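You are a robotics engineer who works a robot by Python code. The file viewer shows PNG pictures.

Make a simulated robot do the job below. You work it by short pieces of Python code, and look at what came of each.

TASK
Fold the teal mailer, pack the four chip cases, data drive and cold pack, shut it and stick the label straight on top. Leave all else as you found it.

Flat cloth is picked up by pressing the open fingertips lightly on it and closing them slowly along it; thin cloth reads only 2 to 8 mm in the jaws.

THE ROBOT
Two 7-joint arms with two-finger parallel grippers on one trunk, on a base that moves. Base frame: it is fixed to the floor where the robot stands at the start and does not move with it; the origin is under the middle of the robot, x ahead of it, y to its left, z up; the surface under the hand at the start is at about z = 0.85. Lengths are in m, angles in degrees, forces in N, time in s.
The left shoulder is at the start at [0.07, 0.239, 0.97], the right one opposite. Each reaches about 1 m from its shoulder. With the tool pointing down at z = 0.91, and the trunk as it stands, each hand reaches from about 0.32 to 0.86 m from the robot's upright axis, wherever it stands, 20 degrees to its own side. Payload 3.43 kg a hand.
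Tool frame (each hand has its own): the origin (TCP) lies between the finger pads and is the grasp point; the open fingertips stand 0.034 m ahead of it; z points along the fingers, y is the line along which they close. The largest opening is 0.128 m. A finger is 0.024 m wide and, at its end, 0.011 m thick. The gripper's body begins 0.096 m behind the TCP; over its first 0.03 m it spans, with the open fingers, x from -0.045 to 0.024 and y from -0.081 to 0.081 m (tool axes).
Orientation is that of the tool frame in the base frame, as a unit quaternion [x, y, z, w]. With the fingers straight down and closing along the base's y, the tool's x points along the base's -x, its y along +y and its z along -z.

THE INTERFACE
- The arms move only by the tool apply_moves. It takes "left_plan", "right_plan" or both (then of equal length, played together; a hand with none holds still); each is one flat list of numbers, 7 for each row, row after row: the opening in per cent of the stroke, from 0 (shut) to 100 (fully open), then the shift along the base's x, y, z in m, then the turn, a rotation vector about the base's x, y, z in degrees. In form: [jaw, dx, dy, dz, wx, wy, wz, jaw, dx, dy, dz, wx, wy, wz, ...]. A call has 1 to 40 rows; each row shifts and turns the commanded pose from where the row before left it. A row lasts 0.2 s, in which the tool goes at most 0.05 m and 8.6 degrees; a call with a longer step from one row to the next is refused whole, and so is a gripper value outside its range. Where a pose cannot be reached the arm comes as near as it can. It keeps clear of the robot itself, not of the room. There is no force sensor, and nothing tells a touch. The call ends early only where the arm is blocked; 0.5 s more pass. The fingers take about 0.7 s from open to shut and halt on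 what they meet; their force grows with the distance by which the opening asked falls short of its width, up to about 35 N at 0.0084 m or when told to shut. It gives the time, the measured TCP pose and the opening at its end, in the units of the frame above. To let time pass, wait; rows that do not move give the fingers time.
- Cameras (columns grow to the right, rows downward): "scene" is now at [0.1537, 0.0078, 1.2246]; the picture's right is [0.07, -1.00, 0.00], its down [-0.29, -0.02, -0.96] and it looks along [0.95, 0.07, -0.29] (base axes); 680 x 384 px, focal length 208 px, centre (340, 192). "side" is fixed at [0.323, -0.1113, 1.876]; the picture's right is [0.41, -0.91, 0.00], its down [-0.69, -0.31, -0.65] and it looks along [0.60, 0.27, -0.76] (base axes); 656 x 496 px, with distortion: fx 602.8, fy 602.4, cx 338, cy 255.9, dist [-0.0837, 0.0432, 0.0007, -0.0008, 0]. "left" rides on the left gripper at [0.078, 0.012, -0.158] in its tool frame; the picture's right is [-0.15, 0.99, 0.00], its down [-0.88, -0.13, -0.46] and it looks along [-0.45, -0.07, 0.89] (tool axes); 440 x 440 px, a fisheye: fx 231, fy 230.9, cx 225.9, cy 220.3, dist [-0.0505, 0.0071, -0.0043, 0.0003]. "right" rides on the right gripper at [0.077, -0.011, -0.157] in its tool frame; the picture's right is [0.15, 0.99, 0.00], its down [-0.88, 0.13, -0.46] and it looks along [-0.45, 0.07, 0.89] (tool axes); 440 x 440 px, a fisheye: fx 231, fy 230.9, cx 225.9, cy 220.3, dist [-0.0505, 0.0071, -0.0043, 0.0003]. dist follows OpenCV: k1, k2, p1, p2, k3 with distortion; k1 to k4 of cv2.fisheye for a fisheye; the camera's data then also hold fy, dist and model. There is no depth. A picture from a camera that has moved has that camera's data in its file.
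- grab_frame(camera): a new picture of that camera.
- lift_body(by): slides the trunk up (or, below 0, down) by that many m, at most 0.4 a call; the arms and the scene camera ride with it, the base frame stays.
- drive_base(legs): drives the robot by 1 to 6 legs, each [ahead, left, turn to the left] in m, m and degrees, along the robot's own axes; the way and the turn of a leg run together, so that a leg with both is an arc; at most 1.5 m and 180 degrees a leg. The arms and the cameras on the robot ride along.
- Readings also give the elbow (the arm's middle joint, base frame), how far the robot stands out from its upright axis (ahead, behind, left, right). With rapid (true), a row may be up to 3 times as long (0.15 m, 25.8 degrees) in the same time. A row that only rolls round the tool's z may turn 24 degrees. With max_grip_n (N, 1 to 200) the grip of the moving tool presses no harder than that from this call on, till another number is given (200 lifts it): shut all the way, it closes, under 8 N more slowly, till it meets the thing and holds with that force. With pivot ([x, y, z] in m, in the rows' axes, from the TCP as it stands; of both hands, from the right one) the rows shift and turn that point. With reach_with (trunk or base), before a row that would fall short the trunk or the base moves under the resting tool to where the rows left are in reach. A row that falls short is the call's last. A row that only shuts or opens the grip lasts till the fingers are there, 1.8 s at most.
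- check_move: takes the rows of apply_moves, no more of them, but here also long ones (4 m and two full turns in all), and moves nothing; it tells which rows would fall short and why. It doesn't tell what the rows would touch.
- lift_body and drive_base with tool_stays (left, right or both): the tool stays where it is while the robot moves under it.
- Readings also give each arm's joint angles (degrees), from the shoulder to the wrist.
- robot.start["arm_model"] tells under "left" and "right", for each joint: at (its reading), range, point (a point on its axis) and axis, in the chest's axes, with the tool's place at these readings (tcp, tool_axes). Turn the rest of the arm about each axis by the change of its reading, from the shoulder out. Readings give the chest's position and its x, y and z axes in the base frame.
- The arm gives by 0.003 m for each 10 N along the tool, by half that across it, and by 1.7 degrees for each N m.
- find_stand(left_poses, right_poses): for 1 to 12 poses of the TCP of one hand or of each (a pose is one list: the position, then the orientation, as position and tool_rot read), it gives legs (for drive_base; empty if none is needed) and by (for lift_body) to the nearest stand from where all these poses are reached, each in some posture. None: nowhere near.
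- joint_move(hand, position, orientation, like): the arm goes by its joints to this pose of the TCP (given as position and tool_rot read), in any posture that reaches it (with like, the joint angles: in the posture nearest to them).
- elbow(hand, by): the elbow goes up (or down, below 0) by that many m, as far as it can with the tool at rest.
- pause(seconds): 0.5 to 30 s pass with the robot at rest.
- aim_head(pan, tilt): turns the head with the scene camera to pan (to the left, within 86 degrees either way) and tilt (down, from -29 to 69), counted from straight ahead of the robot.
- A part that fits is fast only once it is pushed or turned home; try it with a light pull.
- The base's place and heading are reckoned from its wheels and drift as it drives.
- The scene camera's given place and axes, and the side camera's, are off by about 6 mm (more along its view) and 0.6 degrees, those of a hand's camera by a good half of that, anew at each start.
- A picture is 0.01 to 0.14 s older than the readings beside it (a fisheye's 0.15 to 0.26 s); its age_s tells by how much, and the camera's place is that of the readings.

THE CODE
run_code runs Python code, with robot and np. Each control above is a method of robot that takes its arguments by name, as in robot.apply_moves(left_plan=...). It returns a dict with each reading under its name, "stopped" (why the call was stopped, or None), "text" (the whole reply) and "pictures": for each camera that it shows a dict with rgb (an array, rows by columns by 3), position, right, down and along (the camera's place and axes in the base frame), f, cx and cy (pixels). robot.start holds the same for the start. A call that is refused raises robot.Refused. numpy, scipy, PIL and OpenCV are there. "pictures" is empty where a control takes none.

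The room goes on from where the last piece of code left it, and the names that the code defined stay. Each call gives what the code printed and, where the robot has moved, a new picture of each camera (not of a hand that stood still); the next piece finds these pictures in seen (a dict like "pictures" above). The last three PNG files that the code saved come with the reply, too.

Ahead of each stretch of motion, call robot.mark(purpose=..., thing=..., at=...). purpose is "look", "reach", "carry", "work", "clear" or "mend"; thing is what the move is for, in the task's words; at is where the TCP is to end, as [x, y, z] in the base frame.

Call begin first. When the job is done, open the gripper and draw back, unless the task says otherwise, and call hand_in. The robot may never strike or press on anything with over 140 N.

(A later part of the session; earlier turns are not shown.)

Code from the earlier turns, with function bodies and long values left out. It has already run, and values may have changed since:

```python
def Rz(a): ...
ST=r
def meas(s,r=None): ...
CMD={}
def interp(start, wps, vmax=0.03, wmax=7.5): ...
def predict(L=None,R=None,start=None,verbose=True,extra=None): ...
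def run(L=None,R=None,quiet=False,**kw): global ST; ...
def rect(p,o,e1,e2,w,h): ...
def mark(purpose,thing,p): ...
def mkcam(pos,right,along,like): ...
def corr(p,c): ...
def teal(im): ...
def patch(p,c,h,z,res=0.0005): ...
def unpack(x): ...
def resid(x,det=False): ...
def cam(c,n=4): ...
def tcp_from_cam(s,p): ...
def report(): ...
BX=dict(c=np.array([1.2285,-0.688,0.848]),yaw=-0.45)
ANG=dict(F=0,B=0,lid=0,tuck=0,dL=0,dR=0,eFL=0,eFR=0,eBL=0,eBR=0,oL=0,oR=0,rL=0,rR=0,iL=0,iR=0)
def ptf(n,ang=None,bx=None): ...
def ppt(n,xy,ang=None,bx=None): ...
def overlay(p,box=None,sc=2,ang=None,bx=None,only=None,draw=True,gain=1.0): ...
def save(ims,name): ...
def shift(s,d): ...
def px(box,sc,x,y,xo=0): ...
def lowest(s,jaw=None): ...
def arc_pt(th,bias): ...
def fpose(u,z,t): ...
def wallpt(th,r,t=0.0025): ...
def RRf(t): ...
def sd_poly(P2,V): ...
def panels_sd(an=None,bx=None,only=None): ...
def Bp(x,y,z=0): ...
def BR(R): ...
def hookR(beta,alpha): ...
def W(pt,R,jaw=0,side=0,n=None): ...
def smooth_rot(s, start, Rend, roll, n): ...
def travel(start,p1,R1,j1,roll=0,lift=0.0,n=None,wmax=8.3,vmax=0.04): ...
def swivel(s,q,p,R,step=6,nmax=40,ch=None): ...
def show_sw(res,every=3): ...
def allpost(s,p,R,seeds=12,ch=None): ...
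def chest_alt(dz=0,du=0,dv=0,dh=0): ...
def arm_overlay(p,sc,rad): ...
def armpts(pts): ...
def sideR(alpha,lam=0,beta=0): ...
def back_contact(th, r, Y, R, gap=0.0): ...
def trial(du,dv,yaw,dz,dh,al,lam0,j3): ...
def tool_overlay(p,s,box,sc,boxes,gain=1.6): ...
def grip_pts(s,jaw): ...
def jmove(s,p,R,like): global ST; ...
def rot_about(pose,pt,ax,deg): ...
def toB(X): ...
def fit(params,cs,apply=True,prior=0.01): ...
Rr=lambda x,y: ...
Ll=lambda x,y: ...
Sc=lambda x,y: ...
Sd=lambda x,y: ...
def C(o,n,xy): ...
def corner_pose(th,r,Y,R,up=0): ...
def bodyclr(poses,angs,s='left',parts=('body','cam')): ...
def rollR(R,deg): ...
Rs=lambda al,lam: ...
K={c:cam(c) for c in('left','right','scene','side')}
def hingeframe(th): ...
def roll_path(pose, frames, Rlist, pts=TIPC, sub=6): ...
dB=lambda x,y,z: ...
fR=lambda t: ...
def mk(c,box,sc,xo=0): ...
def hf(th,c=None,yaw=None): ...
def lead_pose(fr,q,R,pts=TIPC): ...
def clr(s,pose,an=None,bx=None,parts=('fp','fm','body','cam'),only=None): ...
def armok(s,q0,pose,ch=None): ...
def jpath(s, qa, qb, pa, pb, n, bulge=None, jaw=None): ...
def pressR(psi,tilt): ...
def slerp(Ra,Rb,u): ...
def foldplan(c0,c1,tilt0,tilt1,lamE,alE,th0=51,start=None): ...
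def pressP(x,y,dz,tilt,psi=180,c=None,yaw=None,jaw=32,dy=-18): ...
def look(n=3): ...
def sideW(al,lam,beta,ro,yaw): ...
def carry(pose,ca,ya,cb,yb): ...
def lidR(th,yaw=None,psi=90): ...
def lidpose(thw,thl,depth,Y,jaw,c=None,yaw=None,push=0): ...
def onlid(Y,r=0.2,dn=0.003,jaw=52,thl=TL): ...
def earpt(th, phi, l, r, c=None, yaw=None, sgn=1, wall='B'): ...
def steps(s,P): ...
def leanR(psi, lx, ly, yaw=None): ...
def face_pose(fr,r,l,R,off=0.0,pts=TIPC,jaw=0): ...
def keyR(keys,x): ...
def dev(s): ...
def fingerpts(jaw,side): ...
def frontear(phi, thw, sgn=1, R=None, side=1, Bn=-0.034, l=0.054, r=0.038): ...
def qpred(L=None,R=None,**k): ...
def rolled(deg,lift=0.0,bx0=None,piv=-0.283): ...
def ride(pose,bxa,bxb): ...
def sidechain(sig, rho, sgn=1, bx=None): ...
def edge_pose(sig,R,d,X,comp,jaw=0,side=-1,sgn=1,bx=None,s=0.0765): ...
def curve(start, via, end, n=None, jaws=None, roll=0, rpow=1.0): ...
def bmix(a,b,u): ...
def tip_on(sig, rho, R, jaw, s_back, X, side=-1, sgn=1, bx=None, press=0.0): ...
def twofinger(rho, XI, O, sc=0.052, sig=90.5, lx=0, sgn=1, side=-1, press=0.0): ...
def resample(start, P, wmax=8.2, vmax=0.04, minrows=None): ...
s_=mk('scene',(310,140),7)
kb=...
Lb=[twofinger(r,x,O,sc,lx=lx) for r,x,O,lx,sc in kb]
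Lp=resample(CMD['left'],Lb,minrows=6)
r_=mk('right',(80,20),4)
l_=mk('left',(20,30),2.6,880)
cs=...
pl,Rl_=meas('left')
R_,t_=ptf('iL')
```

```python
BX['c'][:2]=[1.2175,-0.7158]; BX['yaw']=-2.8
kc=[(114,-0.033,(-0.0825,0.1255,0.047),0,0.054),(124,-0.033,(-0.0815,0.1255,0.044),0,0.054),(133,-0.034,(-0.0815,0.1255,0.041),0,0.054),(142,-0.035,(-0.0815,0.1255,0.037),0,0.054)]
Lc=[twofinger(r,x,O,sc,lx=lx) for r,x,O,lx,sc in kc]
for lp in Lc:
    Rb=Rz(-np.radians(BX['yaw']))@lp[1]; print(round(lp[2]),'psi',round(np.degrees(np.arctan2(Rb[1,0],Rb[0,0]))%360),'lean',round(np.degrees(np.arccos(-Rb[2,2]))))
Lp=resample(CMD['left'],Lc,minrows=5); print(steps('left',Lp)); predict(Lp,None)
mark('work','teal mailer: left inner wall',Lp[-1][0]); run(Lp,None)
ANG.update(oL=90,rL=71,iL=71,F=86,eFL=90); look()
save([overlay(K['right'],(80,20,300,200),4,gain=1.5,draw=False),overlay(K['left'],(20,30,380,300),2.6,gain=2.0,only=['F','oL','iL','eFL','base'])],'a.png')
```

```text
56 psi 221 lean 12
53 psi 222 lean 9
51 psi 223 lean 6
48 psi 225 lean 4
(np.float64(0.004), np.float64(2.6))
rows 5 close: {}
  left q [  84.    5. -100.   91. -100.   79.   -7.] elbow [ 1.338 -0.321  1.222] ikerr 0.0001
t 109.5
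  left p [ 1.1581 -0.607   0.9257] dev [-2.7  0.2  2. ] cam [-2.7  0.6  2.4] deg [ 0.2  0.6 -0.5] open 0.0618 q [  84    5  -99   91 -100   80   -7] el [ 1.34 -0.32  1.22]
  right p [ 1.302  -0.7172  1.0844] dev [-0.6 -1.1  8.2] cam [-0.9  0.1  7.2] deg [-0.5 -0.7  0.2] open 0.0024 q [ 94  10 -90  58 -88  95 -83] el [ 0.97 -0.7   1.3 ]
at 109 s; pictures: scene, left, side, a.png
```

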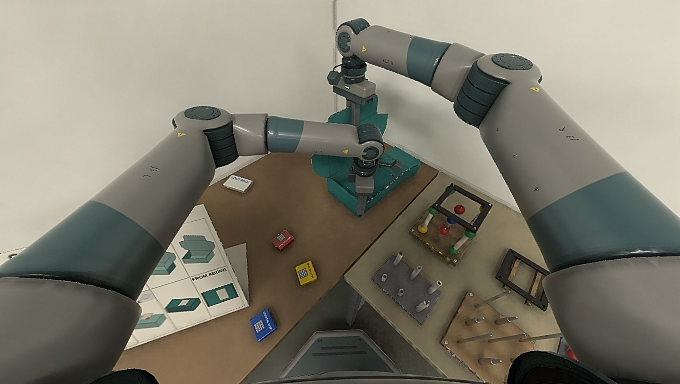

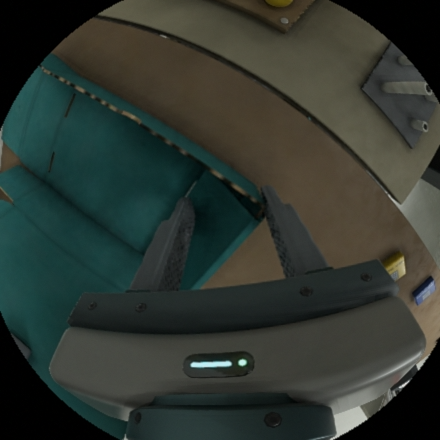

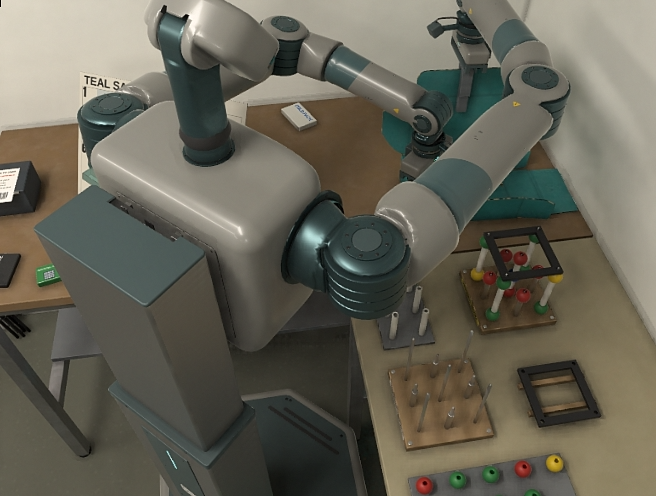

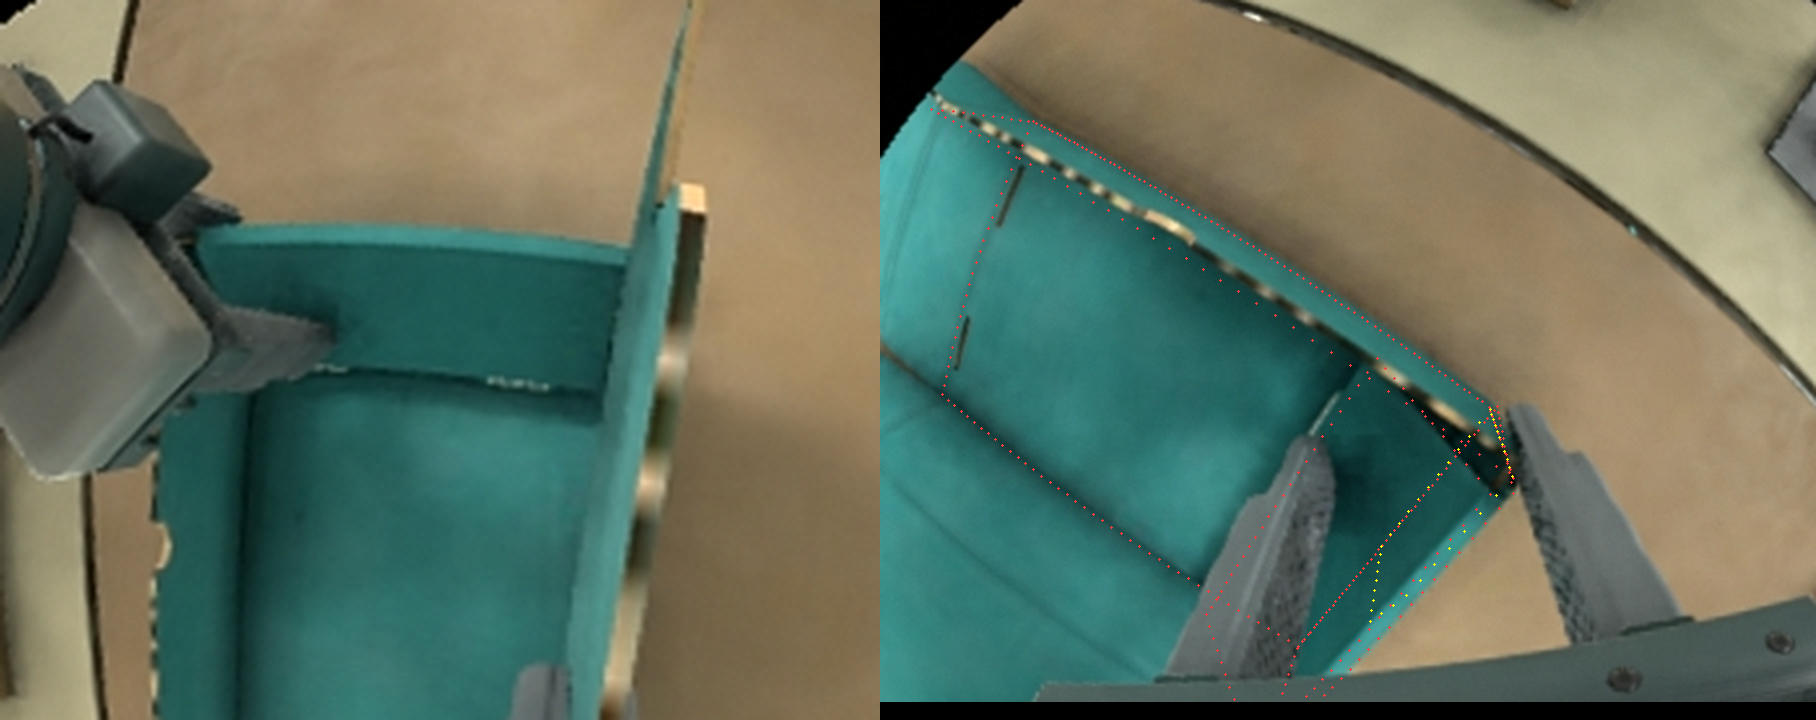

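```python
kd=[(143,-0.035,(-0.079,0.1315,0.036),0,0.054),(145,-0.035,(-0.067,0.1335,0.034),0,0.054),(148,-0.035,(-0.052,0.132,0.032),0,0.0535),(152,-0.034,(-0.036,0.1295,0.030),0,0.053),(160,-0.034,(-0.034,0.1285,0.027),0,0.052)]
Ld=[twofinger(r,x,O,sc,lx=lx) for r,x,O,lx,sc in kd]
RS=leanR(180,0,0); sq=W(Bp(-0.034,0.1232,0.0245),RS,0)
for lp in Ld:
    Rb=Rz(-np.radians(BX['yaw']))@lp[1]; print(round(lp[2]),'psi',round(np.degrees(np.arctan2(Rb[1,0],Rb[0,0]))%360),'lean',round(np.degrees(np.arccos(-Rb[2,2]))),toB(lp[0]+lp[1][:,2]*0.034).round(4))
Lp=resample(CMD['left'],Ld)+[(Ld[-1][0]*0.45+sq[0]*0.55,RS,13),(sq[0],RS,8),sq]; print(steps('left',Lp)); predict(Lp,None)
mark('work','teal mailer: left inner wall',sq[0]); run(Lp,None,max_grip_n=16); print(ST['text'][:600])
ANG.update(oL=90,rL=90,iL=90,F=84,eFL=90); look()
save([overlay(K['right'],(80,20,300,200),4,gain=1.5,draw=False),overlay(K['left'],(60,30,380,300),2.8,gain=2.0,draw=False)],'a.png')
```

```text
49 psi 220 lean 4 [-0.0588  0.1074  0.0383]
44 psi 211 lean 5 [-0.0524  0.1095  0.0364]
36 psi 200 lean 5 [-0.0444  0.1107  0.0342]
27 psi 183 lean 5 [-0.0351  0.1122  0.0315]
21 psi 180 lean 6 [-0.034   0.1152  0.0283]
(np.float64(0.006), np.float64(7.8))
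rows 9 close: {}
  left q [  84.    8. -102.   88.  -95.   77.  -58.] elbow [ 1.352 -0.305  1.224] ikerr 0.0
t 113.5
  left p [ 1.1866 -0.5895  0.9094] dev [-3.   1.6  0.4] cam [-1.7  1.5 -0.8] deg [ 0.2  0.2 -0.2] open 0.0087 q [  86    8 -103   90  -94   77  -57] el [ 1.36 -0.3   1.23]
  right p [ 1.3042 -0.7161  1.0854] dev [ 1.6 -0.   9.2] cam [ 1.  -0.8  6.9] deg [-0.3 -1.5 -0. ] open 0.0024 q [ 94  11 -89  59 -87  95 -83] el [ 0.97 -0.7   1.3 ]
time: 113.5
left_position: [1.3175, 0.1404, 0.9094]
left_tool_rot: [-0.255, 0.967, 0.001, -0.002]
left_opening: 0.0087
left_joint angles: [85.5, 8.0, -102.7, 89.7, -94.5, 76.6, -56.7]
left_elbow: [1.3071, 0.4718, 1.225]
right_position: [1.4847, 0.0968, 1.0854]
right_tool_rot: [0.504, 0.864, -0.012, -0.005]
right_opening: 0.0024
right_joint angles: [94.4, 10.8, -89.2, 58.6, -87.3, 94.9, -82.6]
right_elbow: [1.1954, -0.0734, 1.3024]
left joints allow a turn about the tool's z of: [110.0, -230.0]
trunk travel left (down, up): [-0.75, 0.19]
robot x, y, heading: [0.7716, 0.3036, -11.3]
stands out:
at 113 s; pictures: scene, left, side, a.png
```

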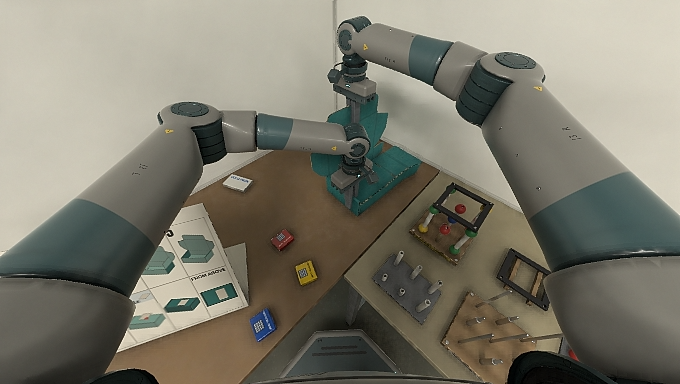

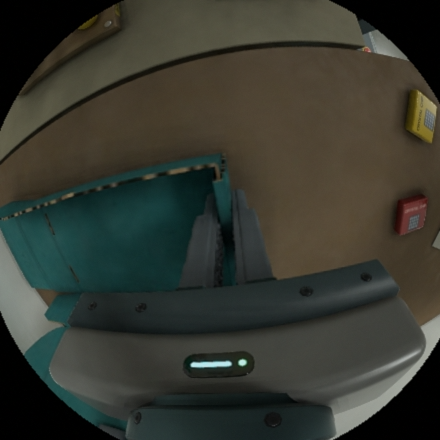

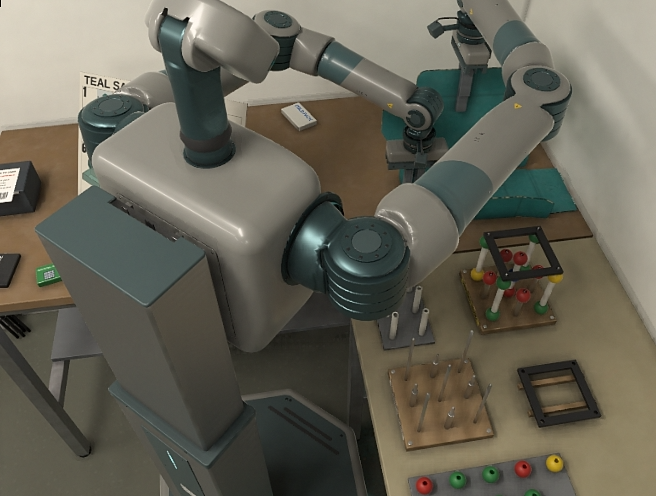

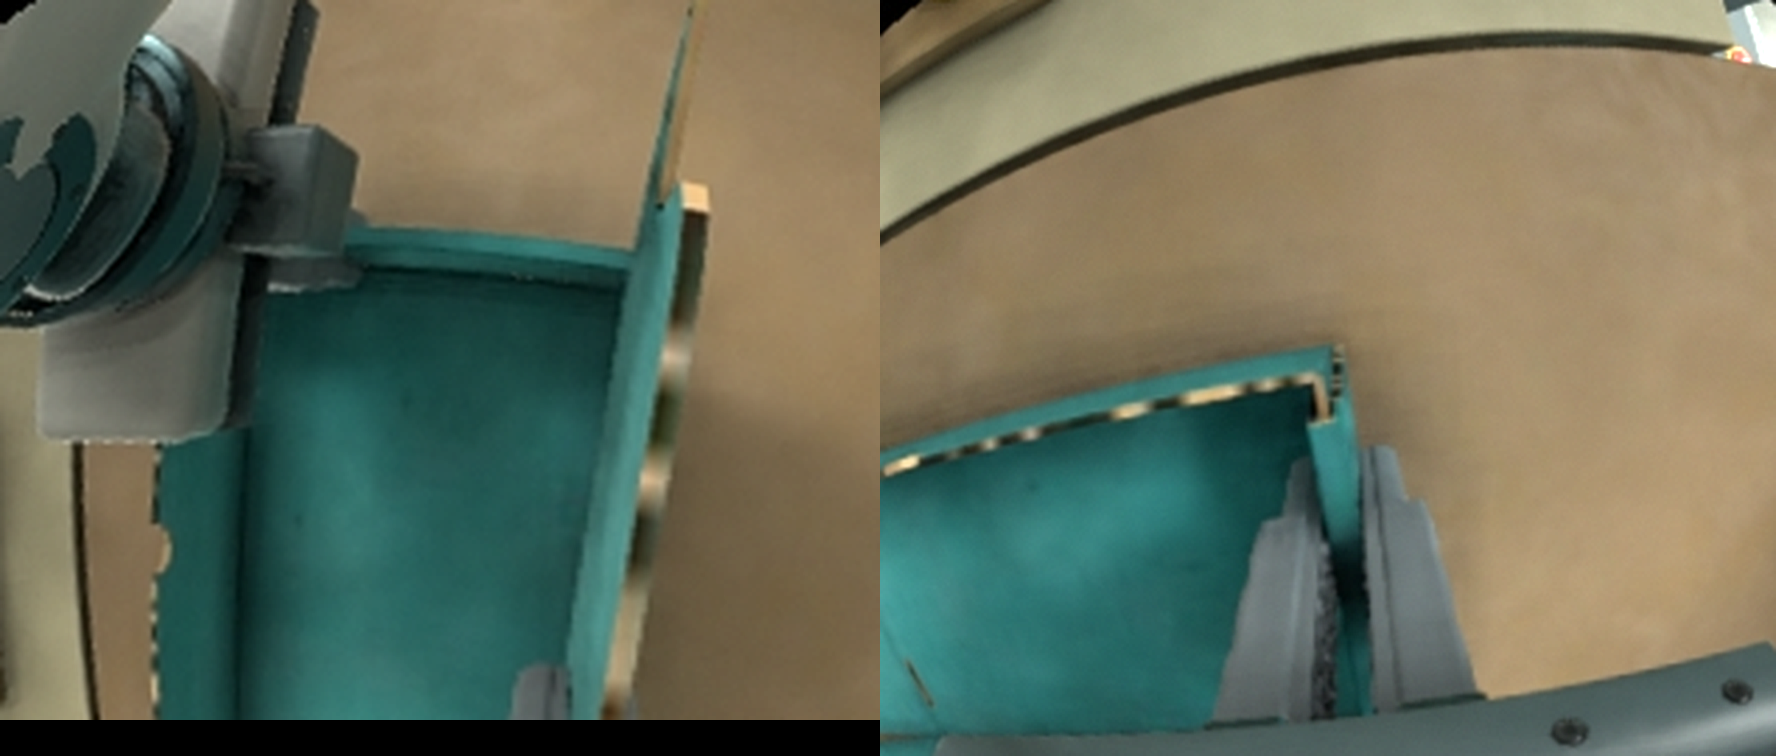

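```python
print(ST['text'][560:]); print([k for k in ST.keys()])
K['right']=cam('right',8); K['scene']=cam('scene',8); K['side']=cam('side',6)
save([overlay(K['right'],(150,60,250,110),9,gain=2.2,draw=False),overlay(K['scene'],(320,170,380,222),12,gain=1.7,draw=False)],'a.png')
```

```text
ng: [0.7716, 0.3036, -11.3]
stands out: [0.813, 0.299, 0.336, 0.362]
chest position: [0.7689, 0.304, 1.2668]
chest axes: [[0.9812, -0.193, -0.0033], [0.193, 0.9812, -0.0001], [0.0033, -0.0005, 1.0]]
head pan, tilt: [-2.0, 50.0]
['stopped', 'text', 'time', 'left_position', 'left_tool_rot', 'left_opening', 'left_joint angles', 'left_elbow', 'right_position', 'right_tool_rot', 'right_opening', 'right_joint angles', 'right_elbow', "left joints allow a turn about the tool's z of", 'trunk travel left (down, up)', 'robot x, y, heading', 'stands out', 'chest position', 'chest axes', 'head pan, tilt', 'pictures']
at 113 s; pictures: a.png
```

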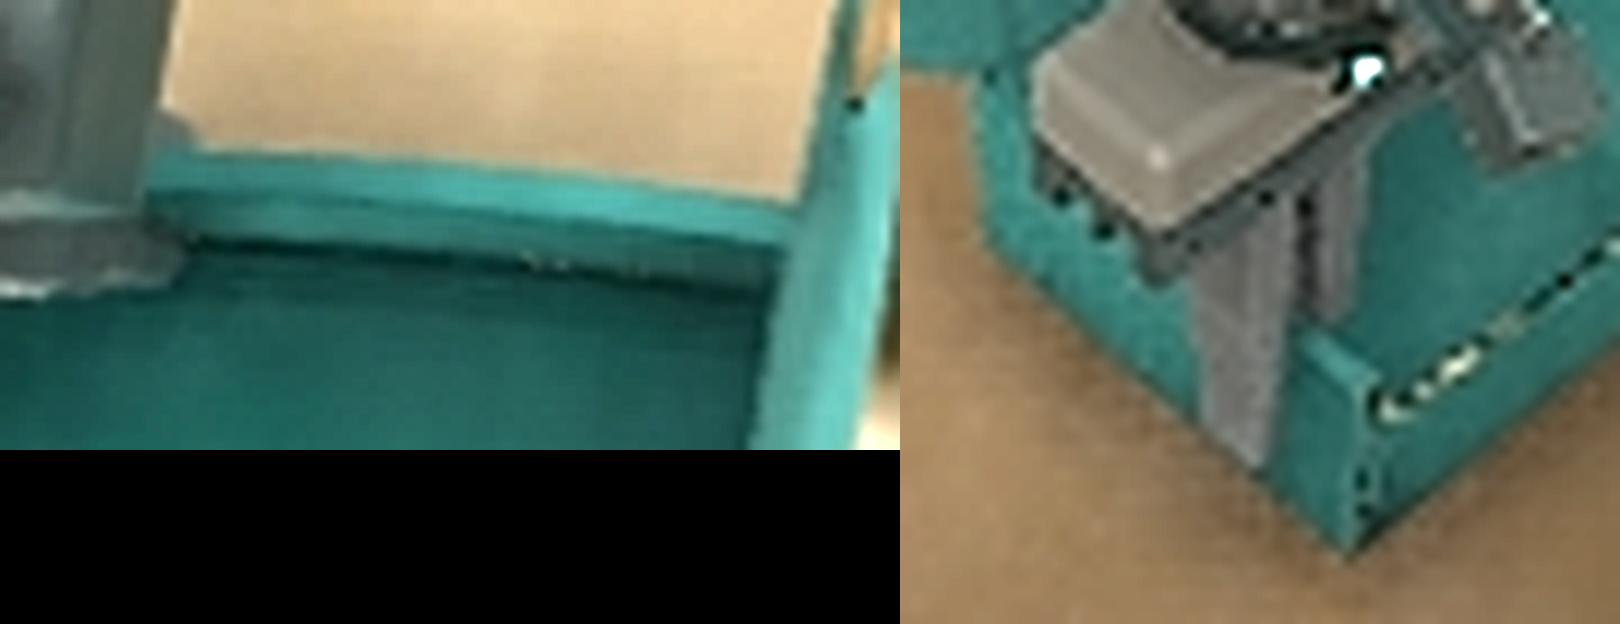

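```python
mark('work','teal mailer: left inner wall',sq[0]); run([(sq[0],RS,17)],None); print([l for l in ST['text'].split('\n') if ':' not in l])
look(6)
save([overlay(K['right'],(150,60,250,110),9,gain=2.2,draw=False),overlay(K['left'],(160,130,290,290),5,gain=2.2,draw=False)],'a.png')
```

```text
t 114.0
  left p [ 1.1891 -0.5915  0.9099] dev [-0.4 -0.4  0.9] cam [ 0.6 -0.7  0.1] deg [ 0.1  0.2 -0.2] open 0.0219 q [  86    8 -103   89  -94   77  -57] el [ 1.36 -0.3   1.23]
  right p [ 1.3046 -0.7161  1.0854] dev [ 2.  -0.   9.2] cam [ 2.1 -0.   8. ] deg [-0.2 -1.4 -0.1] open 0.0024 q [ 94  11 -89  59 -87  95 -82] el [ 0.97 -0.7   1.3 ]
[]
at 114 s; pictures: scene, left, side, a.png
```

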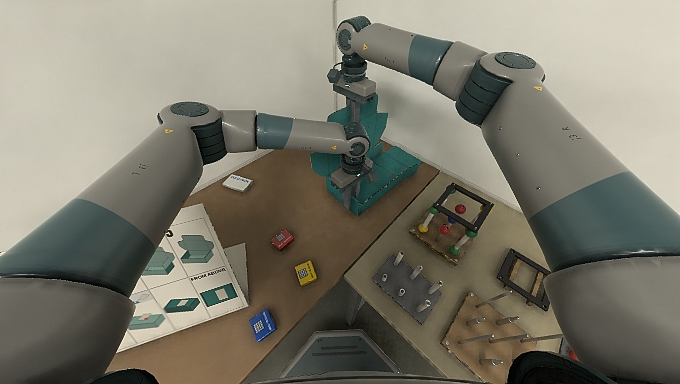

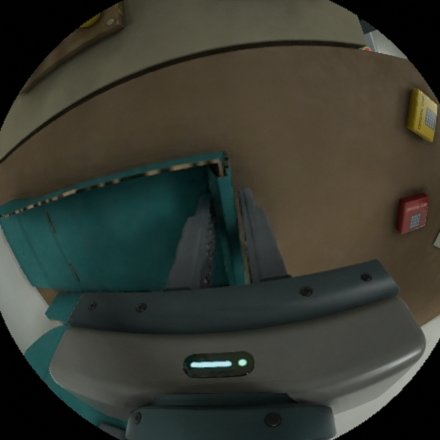

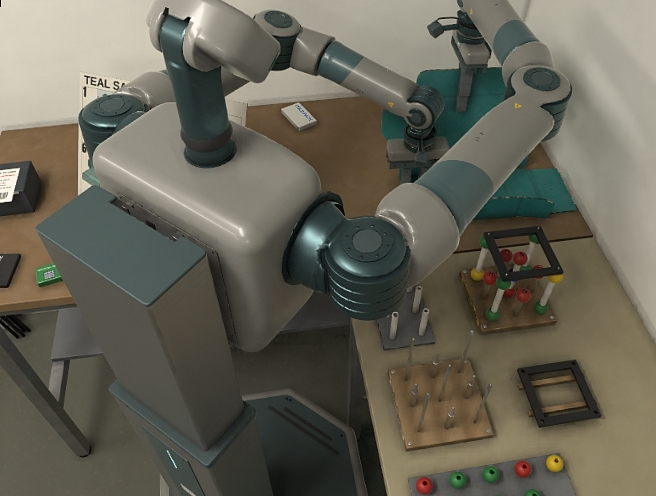

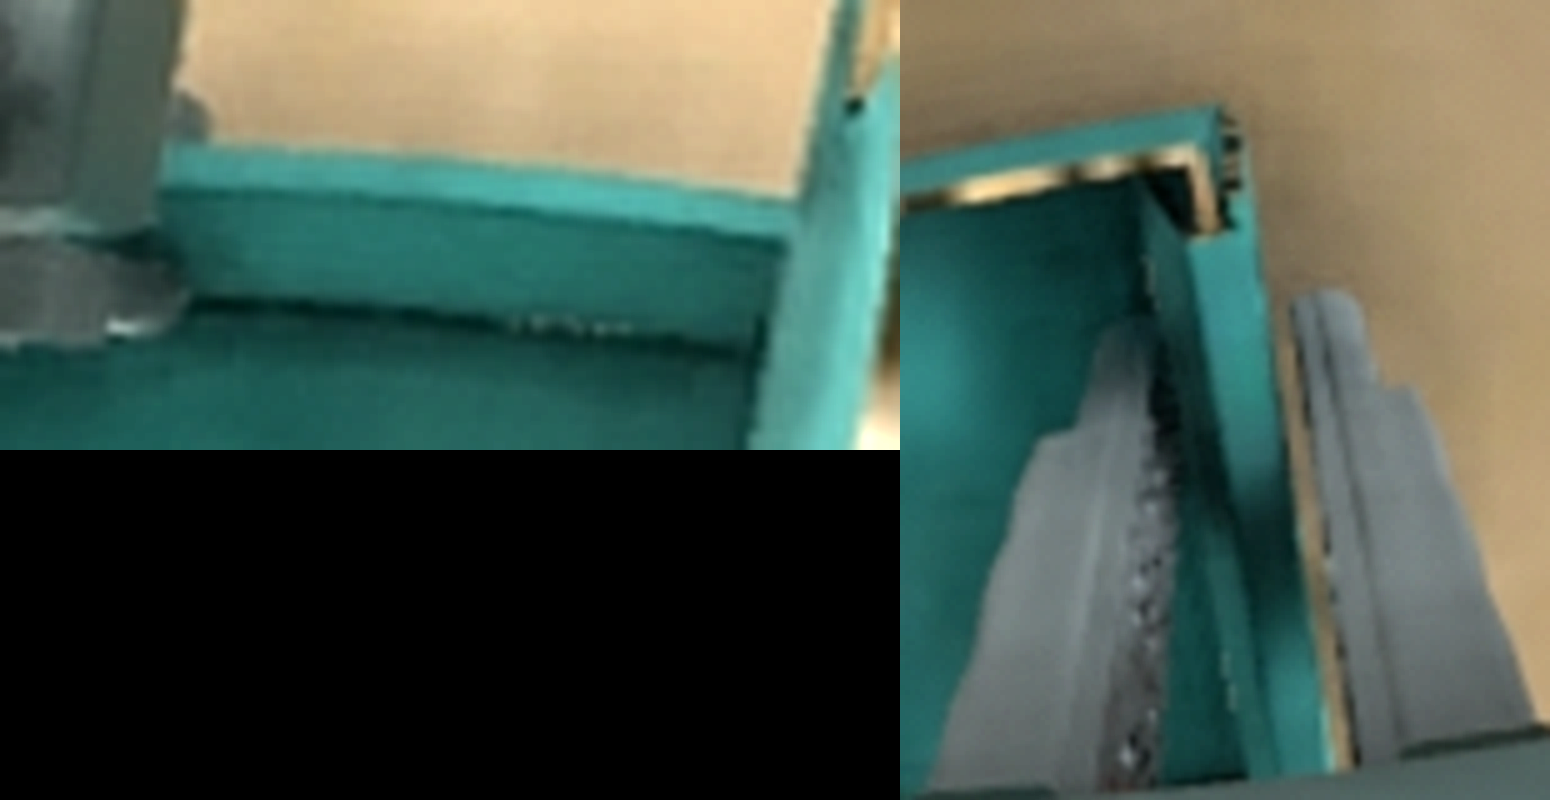

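```python
r_=mk('right',(150,60),9); 
ANG.update(F=81,oL=89,rL=62,iL=108)
RS2=leanR(180,-4,0); sq2=W(Bp(0.034,0.1235,0.026),RS2,0)
L1=interp(CMD['left'],[(sq2[0]+BR(np.array([-0.012,0,0])),RS2,15,3),(sq2[0],RS2,10,1),sq2+(1,)])
st={'left':predict(L1,None)['left']}
pr,Rr_,_=CMD['right']
for lx,ly,psi in ((-30,-25,90),(-35,-15,90),(-30,-30,110),(-38,-22,75)):
    RQ=leanR(psi,lx,ly); o,A=earpt(81,0,0,0,wall='F')
    a=face_pose((o,A),0.056,-0.035,RQ,off=0.008); top=W(Bp(-0.055,0.1225,0.092),RQ)
    up=[(pr+[0,0,0.008],Rr_,22),(pr+[0,0,0.05],Rr_,22),(pr+[0,0,0.095],Rr_,22),(pr+BR(np.array([-0.004,0,0.13])),Rr_,22)]
    Rp=up+curve(up[-1],[Bp(0.02,0.0,0.325),Bp(-0.08,0.03,0.23),Bp(-0.115,0.075,0.11)],a,jaws=([0,0.5,1],[22,0,0]))+interp(a,[top])
    print(lx,ly,psi,qpred(None,Rp,start=st)[0])
```

```text
rows 5 close: {'hands': (0.047, 4), 'rhand-larm': (0.046, 4)}
  left q [  86.   11. -104.   85.  -96.   77.  -63.] elbow [ 1.365 -0.292  1.234] ikerr 0.0
-30 -25 90 rows 18 close: {'r:model': (-0.014, 14), 'rarm:model': (0.059, 14), 'hands': (0.026, 17), 'rhand-larm': (0.053, 0)}  right q [ 68. 47. -80. 114. -95. 53. -68.] elbow [ 0.71 -0.793 1.155] ikerr 0.0001 
-35 -15 90 rows 18 close: {'r:model': (-0.013, 14), 'hands': (0.005, 17), 'rhand-larm': (0.053, 0)}  right q [ 69.  47. -82. 123. -114.  54. -54.] elbow [ 0.707 -0.794 1.158] ikerr 0.0 
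-30 -30 110 rows 18 close: {'r:model': (-0.017, 14), 'rarm:model': (0.049, 14), 'hands': (0.021, 17), 'rhand-larm': (0.053, 0)}  right q [ 65. 47. -77. 111. -87. 53. -95.] elbow [ 0.704 -0.79  1.144] ikerr 0.0001 
-38 -22 75 rows 18 close: {'r:model': (-0.016, 14), 'rarm:model': (0.044, 14), 'hands': (0.031, 17), 'rhand-larm': (0.053, 0)}  right q [ 65.  50. -80. 120. -106.  46. -48.] elbow [ 0.684 -0.791 1.147] ikerr 0.0
at 114 s; pictures: none, as the robot has not moved
```

```python
def rpath(RQ):
    o,A=earpt(81,0,0,0,wall='F')
    a=face_pose((o,A),0.056,-0.035,RQ,off=0.008); top=W(Bp(-0.055,0.1225,0.092),RQ)
    up=[(pr+[0,0,0.008],Rr_,22),(pr+[0,0,0.05],Rr_,22),(pr+[0,0,0.095],Rr_,22),(pr+BR(np.array([-0.004,0,0.13])),Rr_,22)]
    return up+curve(up[-1],[Bp(0.02,0.0,0.325),Bp(-0.075,0.025,0.23),Bp(-0.11,0.07,0.115)],a,jaws=([0,0.5,1],[22,0,0])),a,top
for lx,ly,psi in ((-15,-30,90),(-15,-38,90),(-20,-30,60),(-14,-32,70),(-20,-25,30),(-25,-20,0),(-20,-28,130)):
    P,a,top=rpath(leanR(psi,lx,ly)); print(lx,ly,psi,qpred(None,P+interp(a,[top]),start=st)[0])
```

```text
-15 -30 90 rows 18 close: {'r:model': (0.018, 14), 'hands': (0.019, 17), 'rhand-larm': (0.04, 17)}  right q [ 72. 40. -79. 102. -80. 68. -74.] elbow [ 0.764 -0.79  1.165] ikerr 0.0 
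-15 -38 90 rows 18 close: {'r:model': (0.014, 14), 'hands': (0.019, 17), 'rhand-larm': (0.053, 0)}  right q [ 69. 40. -77. 97. -71. 69. -82.] elbow [ 0.759 -0.787 1.149] ikerr 0.0001 
-20 -30 60 rows 18 close: {'r:model': (0.004, 14), 'hands': (0.03, 17), 'rhand-larm': (0.033, 17)}  right q [ 71. 42. -81. 105. -81. 62. -45.] elbow [ 0.744 -0.794 1.166] ikerr 0.0 
-14 -32 70 rows 18 close: {'r:model': (0.016, 14), 'hands': (0.013, 17), 'rhand-larm': (0.028, 17)}  right q [ 72. 39. -80. 100. -76. 68. -57.] elbow [ 0.767 -0.79  1.167] ikerr 0.0001 
-20 -25 30 rows 18 close: {'r:model': (0.024, 14), 'hands': (0.011, 17), 'rhand-larm': (0.009, 17)}  right q [ 74. 42. -84. 109. -87. 61. -9.] elbow [ 0.75 -0.796 1.181] ikerr 0.0 
-25 -20 0 rows 19 close: {'r:model': (0.02, 15), 'hands': (0.001, 18), 'rhand-larm': (0.015, 18)}  right q [ 75. 44. -85. 115. -97. 58. 28.] elbow [ 0.738 -0.798 1.183] ikerr 0.0001 
-20 -28 130 rows 18 close: {'r:model': (0.002, 14), 'hands': (0.004, 17), 'rhand-larm': (0.042, 17)}  right q [ 69.  42. -77. 107. -85.  64. -112.] elbow [ 0.746 -0.791 1.155] ikerr 0.0
at 114 s; pictures: none, as the robot has not moved
```

```python
RQ1=leanR(90,-5,-26); RQ2=leanR(85,-22,-32)
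P,a,top=rpath(RQ1); top=W(Bp(-0.055,0.1225,0.092),RQ2)
print(qpred(None,P+interp(a,[top]),start=st,extra=panels_sd(only=['lid','tuck','dL']))[0]); print(steps('right',P))
mark('work','teal mailer: left inner wall',sq2[0]); run(L1+[sq2],None,max_grip_n=10)
if ST['left_opening']<0.0105:
    mark('reach','teal mailer: front wall',a[0]); run(None,P)
look(4); ANG.update(oL=90,rL=65,iL=115)
save([overlay(K['right'],(60,40,400,300),2.6,gain=1.6,only=['F','oL','iL','base']),overlay(K['left'],(60,30,380,300),2.8,gain=2.0,draw=False)],'a.png')
```

```text
rows 18 close: {'lbody:lid': (0.015, 0), 'lbody:tuck': (0.026, 0), 'lbody:dL': (0.015, 0), 'larm:lid': (0.046, 17), 'larm:tuck': (0.029, 17), 'larm:dL': (0.05, 17), 'r:model': (0.044, 14), 'rfp:lid': (0.008, 1), 'rfp:tuck': (0.004, 2), 'rfm:lid': (0.017, 0), 'rfm:tuck': (0.017, 0), 'rbody:tuck': (0.024, 0), 'hands': (0.033, 14), 'rhand-larm': (0.053, 0)}  right q [ 68. 43. -77. 105. -81. 61. -72.] elbow [ 0.734 -0.791 1.152] ikerr 0.0 
(np.float64(0.045), np.float64(2.5))
t 115.9
  left p [ 1.2578 -0.593   0.91  ] dev [ 2.7  1.  -0.4] cam [ 2.3 -0.3 -1.8] deg [-0.1  0.4 -0.1] open 0.0084 q [  87   11 -104   85  -96   77  -63] el [ 1.37 -0.29  1.23]
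  right p [ 1.3045 -0.7159  1.0854] dev [1.9 0.1 9.2] cam [2.  0.1 8. ] deg [-0.2 -1.4 -0.1] open 0.0024 q [ 94  11 -89  59 -87  95 -82] el [ 0.97 -0.7   1.3 ]
t 120.1
  left p [ 1.2551 -0.5957  0.9105] dev [-0.1 -1.7  0.1] cam [ 0.3 -1.4 -0.4] deg [ 0.   0.3 -0.4] open 0.0083 q [  87   11 -104   85  -96   77  -63] el [ 1.37 -0.29  1.23]
  right p [ 1.1104 -0.6367  0.9333] dev [ 1.8 -0.5  0.3] cam [1.8 0.7 0.6] deg [0.4 0.1 0.2] open 0.0 q [ 76  42 -88 101 -78  73 -77] el [ 0.75 -0.8   1.18]
at 120 s; pictures: scene, right, left, side, a.png
```

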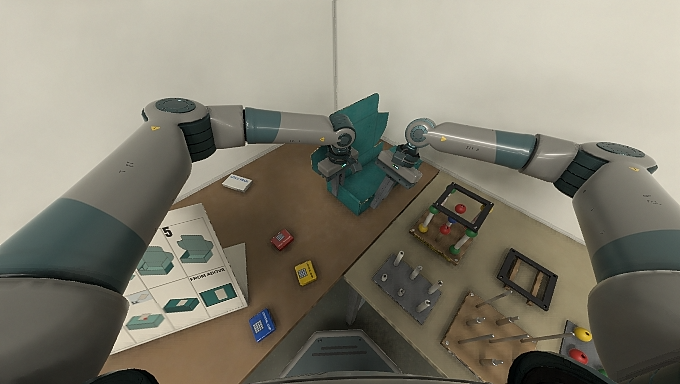

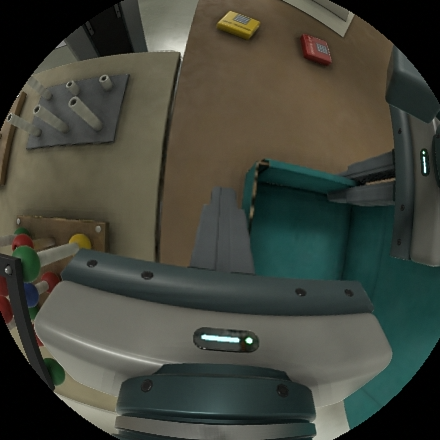

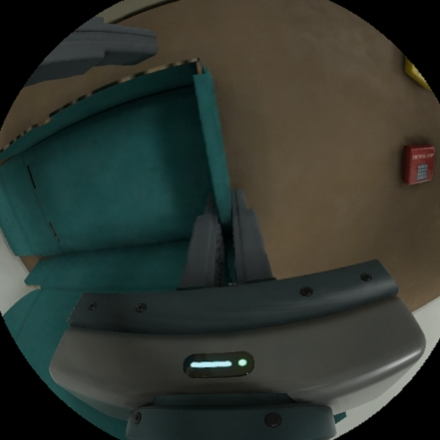

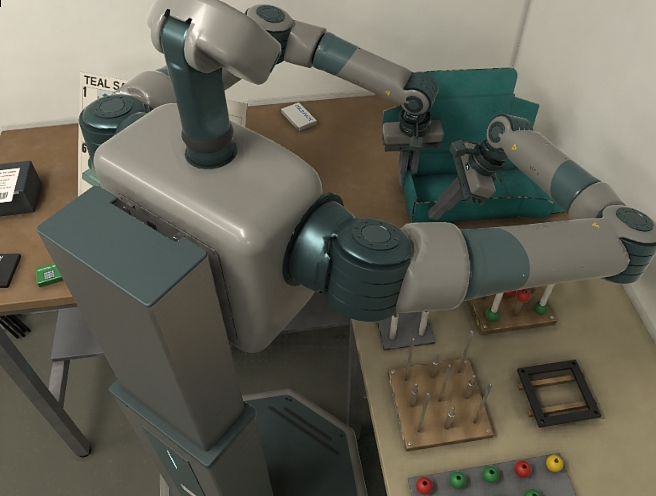

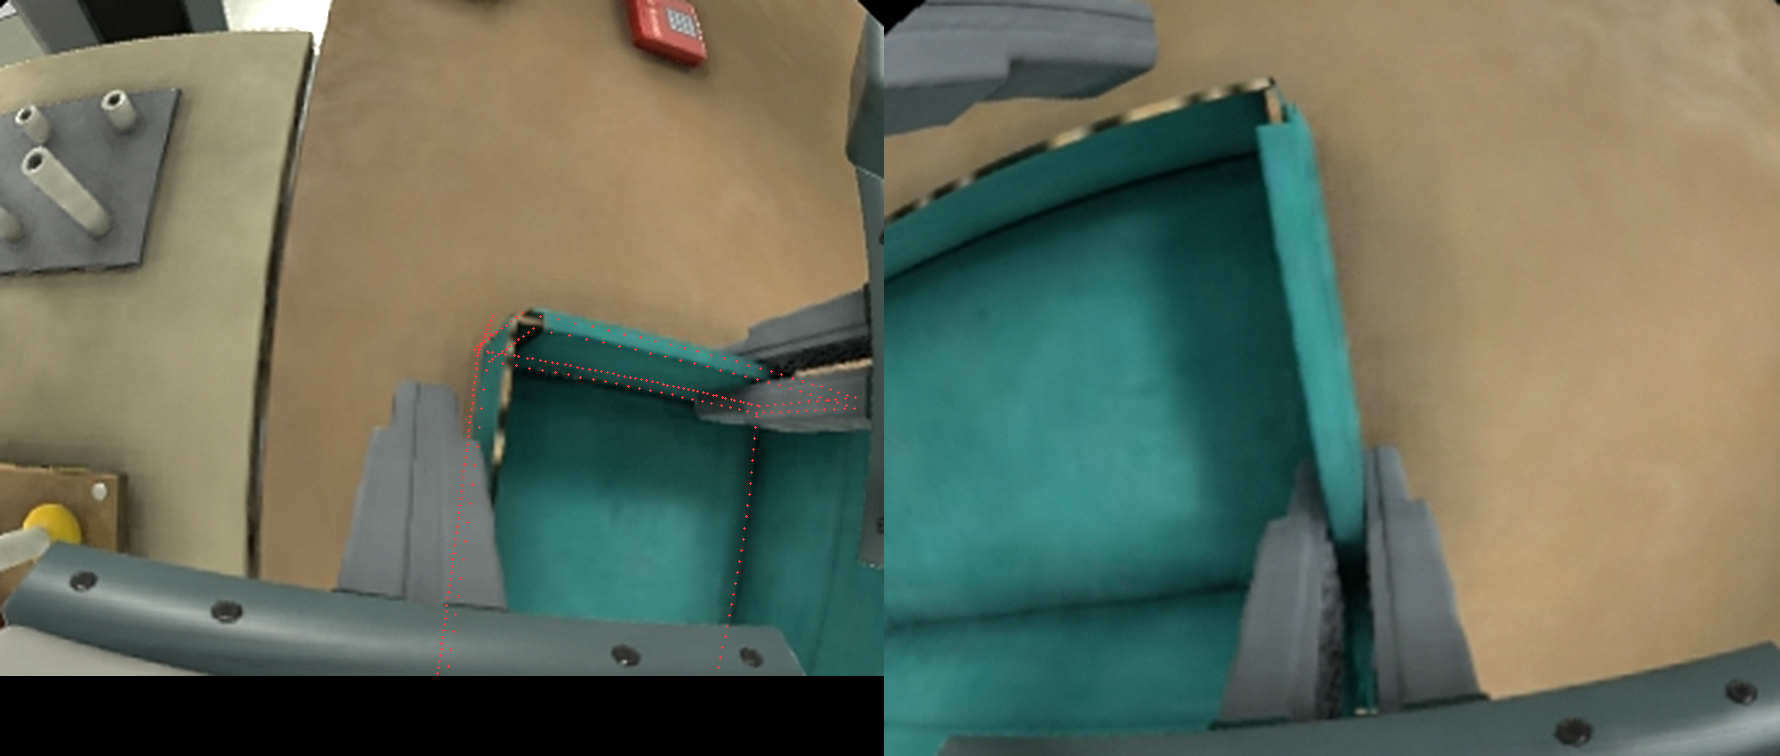

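```python
r_=mk('right',(60,40),2.6); l_=mk('left',(60,30),2.8,884)
save([overlay(K['right'],(230,140,380,260),6,gain=1.8,draw=False),overlay(K['scene'],(305,85,425,225),5.2,gain=1.4,only=['F','oL','base','lid','B','dL','dR','iR'])],'a.png')
save([overlay(K['side'],(370,55,590,235),4,gain=1.4,only=['F','oL','base','lid','B','dL','dR','iR']),overlay(K['left'],(0,30,300,330),2.4,gain=2.0,only=['F','oL','base','B','iL'])],'b.png')
```

```text
at 120 s; pictures: a.png, b.png
```

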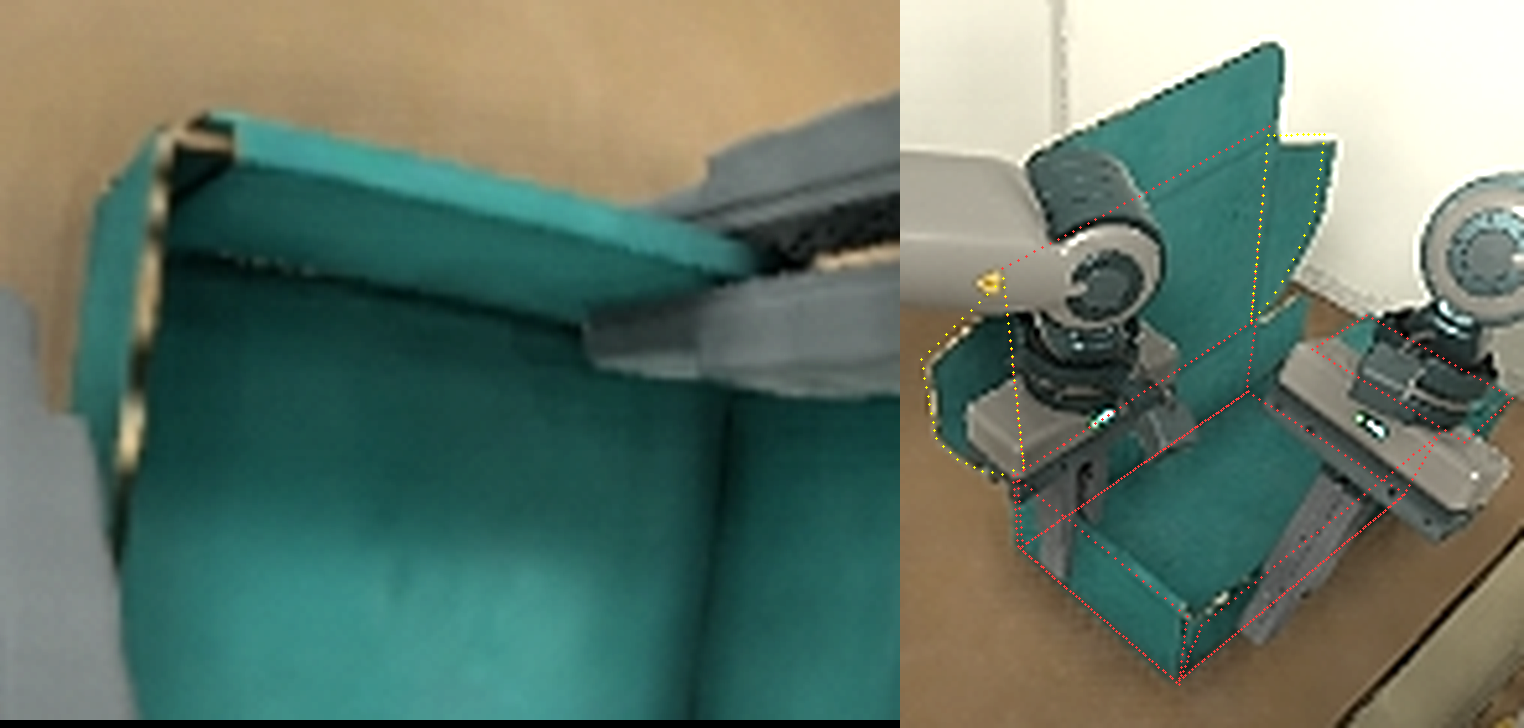

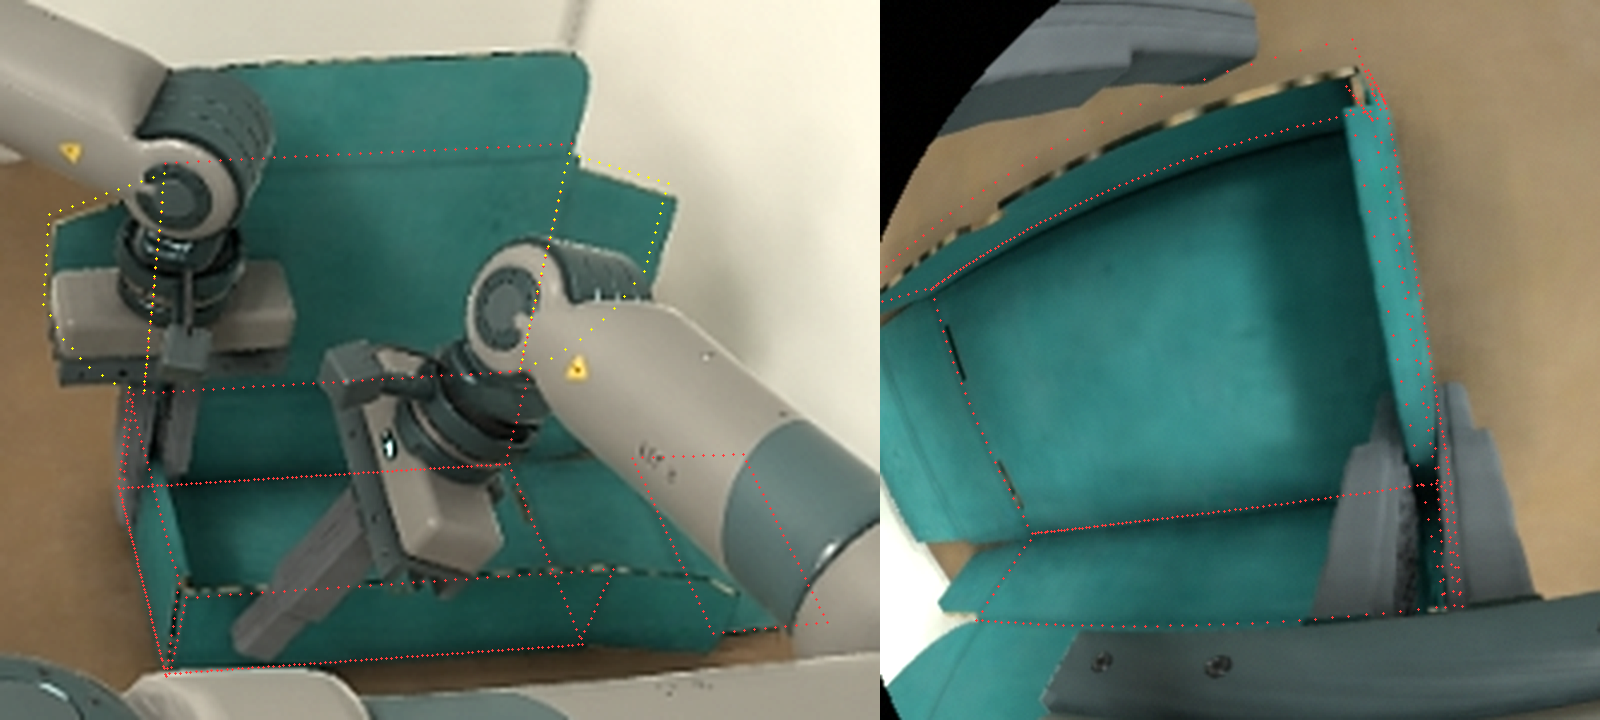

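```python
a2=(a[0]+BR(np.array([0.021,0,0.001])),RQ1,0)
mark('work','teal mailer: front wall',a2[0]); run(None,interp(CMD['right'],[a2+(3,)])); print([l for l in ST['text'].split('\n') if ':' not in l])
look(5)
save([overlay(K['right'],(210,140,360,260),6,gain=1.8,draw=False),overlay(K['left'],(120,30,270,180),4.8,gain=2.0,draw=False)],'a.png')
```

```text
t 121.1
  left p [ 1.2555 -0.5958  0.9105] dev [ 0.4 -1.8  0.1] cam [ 0.7 -1.4 -0.4] deg [-0.   0.2 -0.3] open 0.0083 q [  87   11 -104   85  -96   77  -63] el [ 1.37 -0.29  1.23]
  right p [ 1.1299 -0.6375  0.9361] dev [ 0.3 -0.2  2.1] cam [-1.4  0.8  2.3] deg [0.5 0.4 0.2] open 0.0 q [ 76  39 -88  98 -77  73 -77] el [ 0.77 -0.79  1.18]
[]
at 121 s; pictures: scene, right, side, a.png
```

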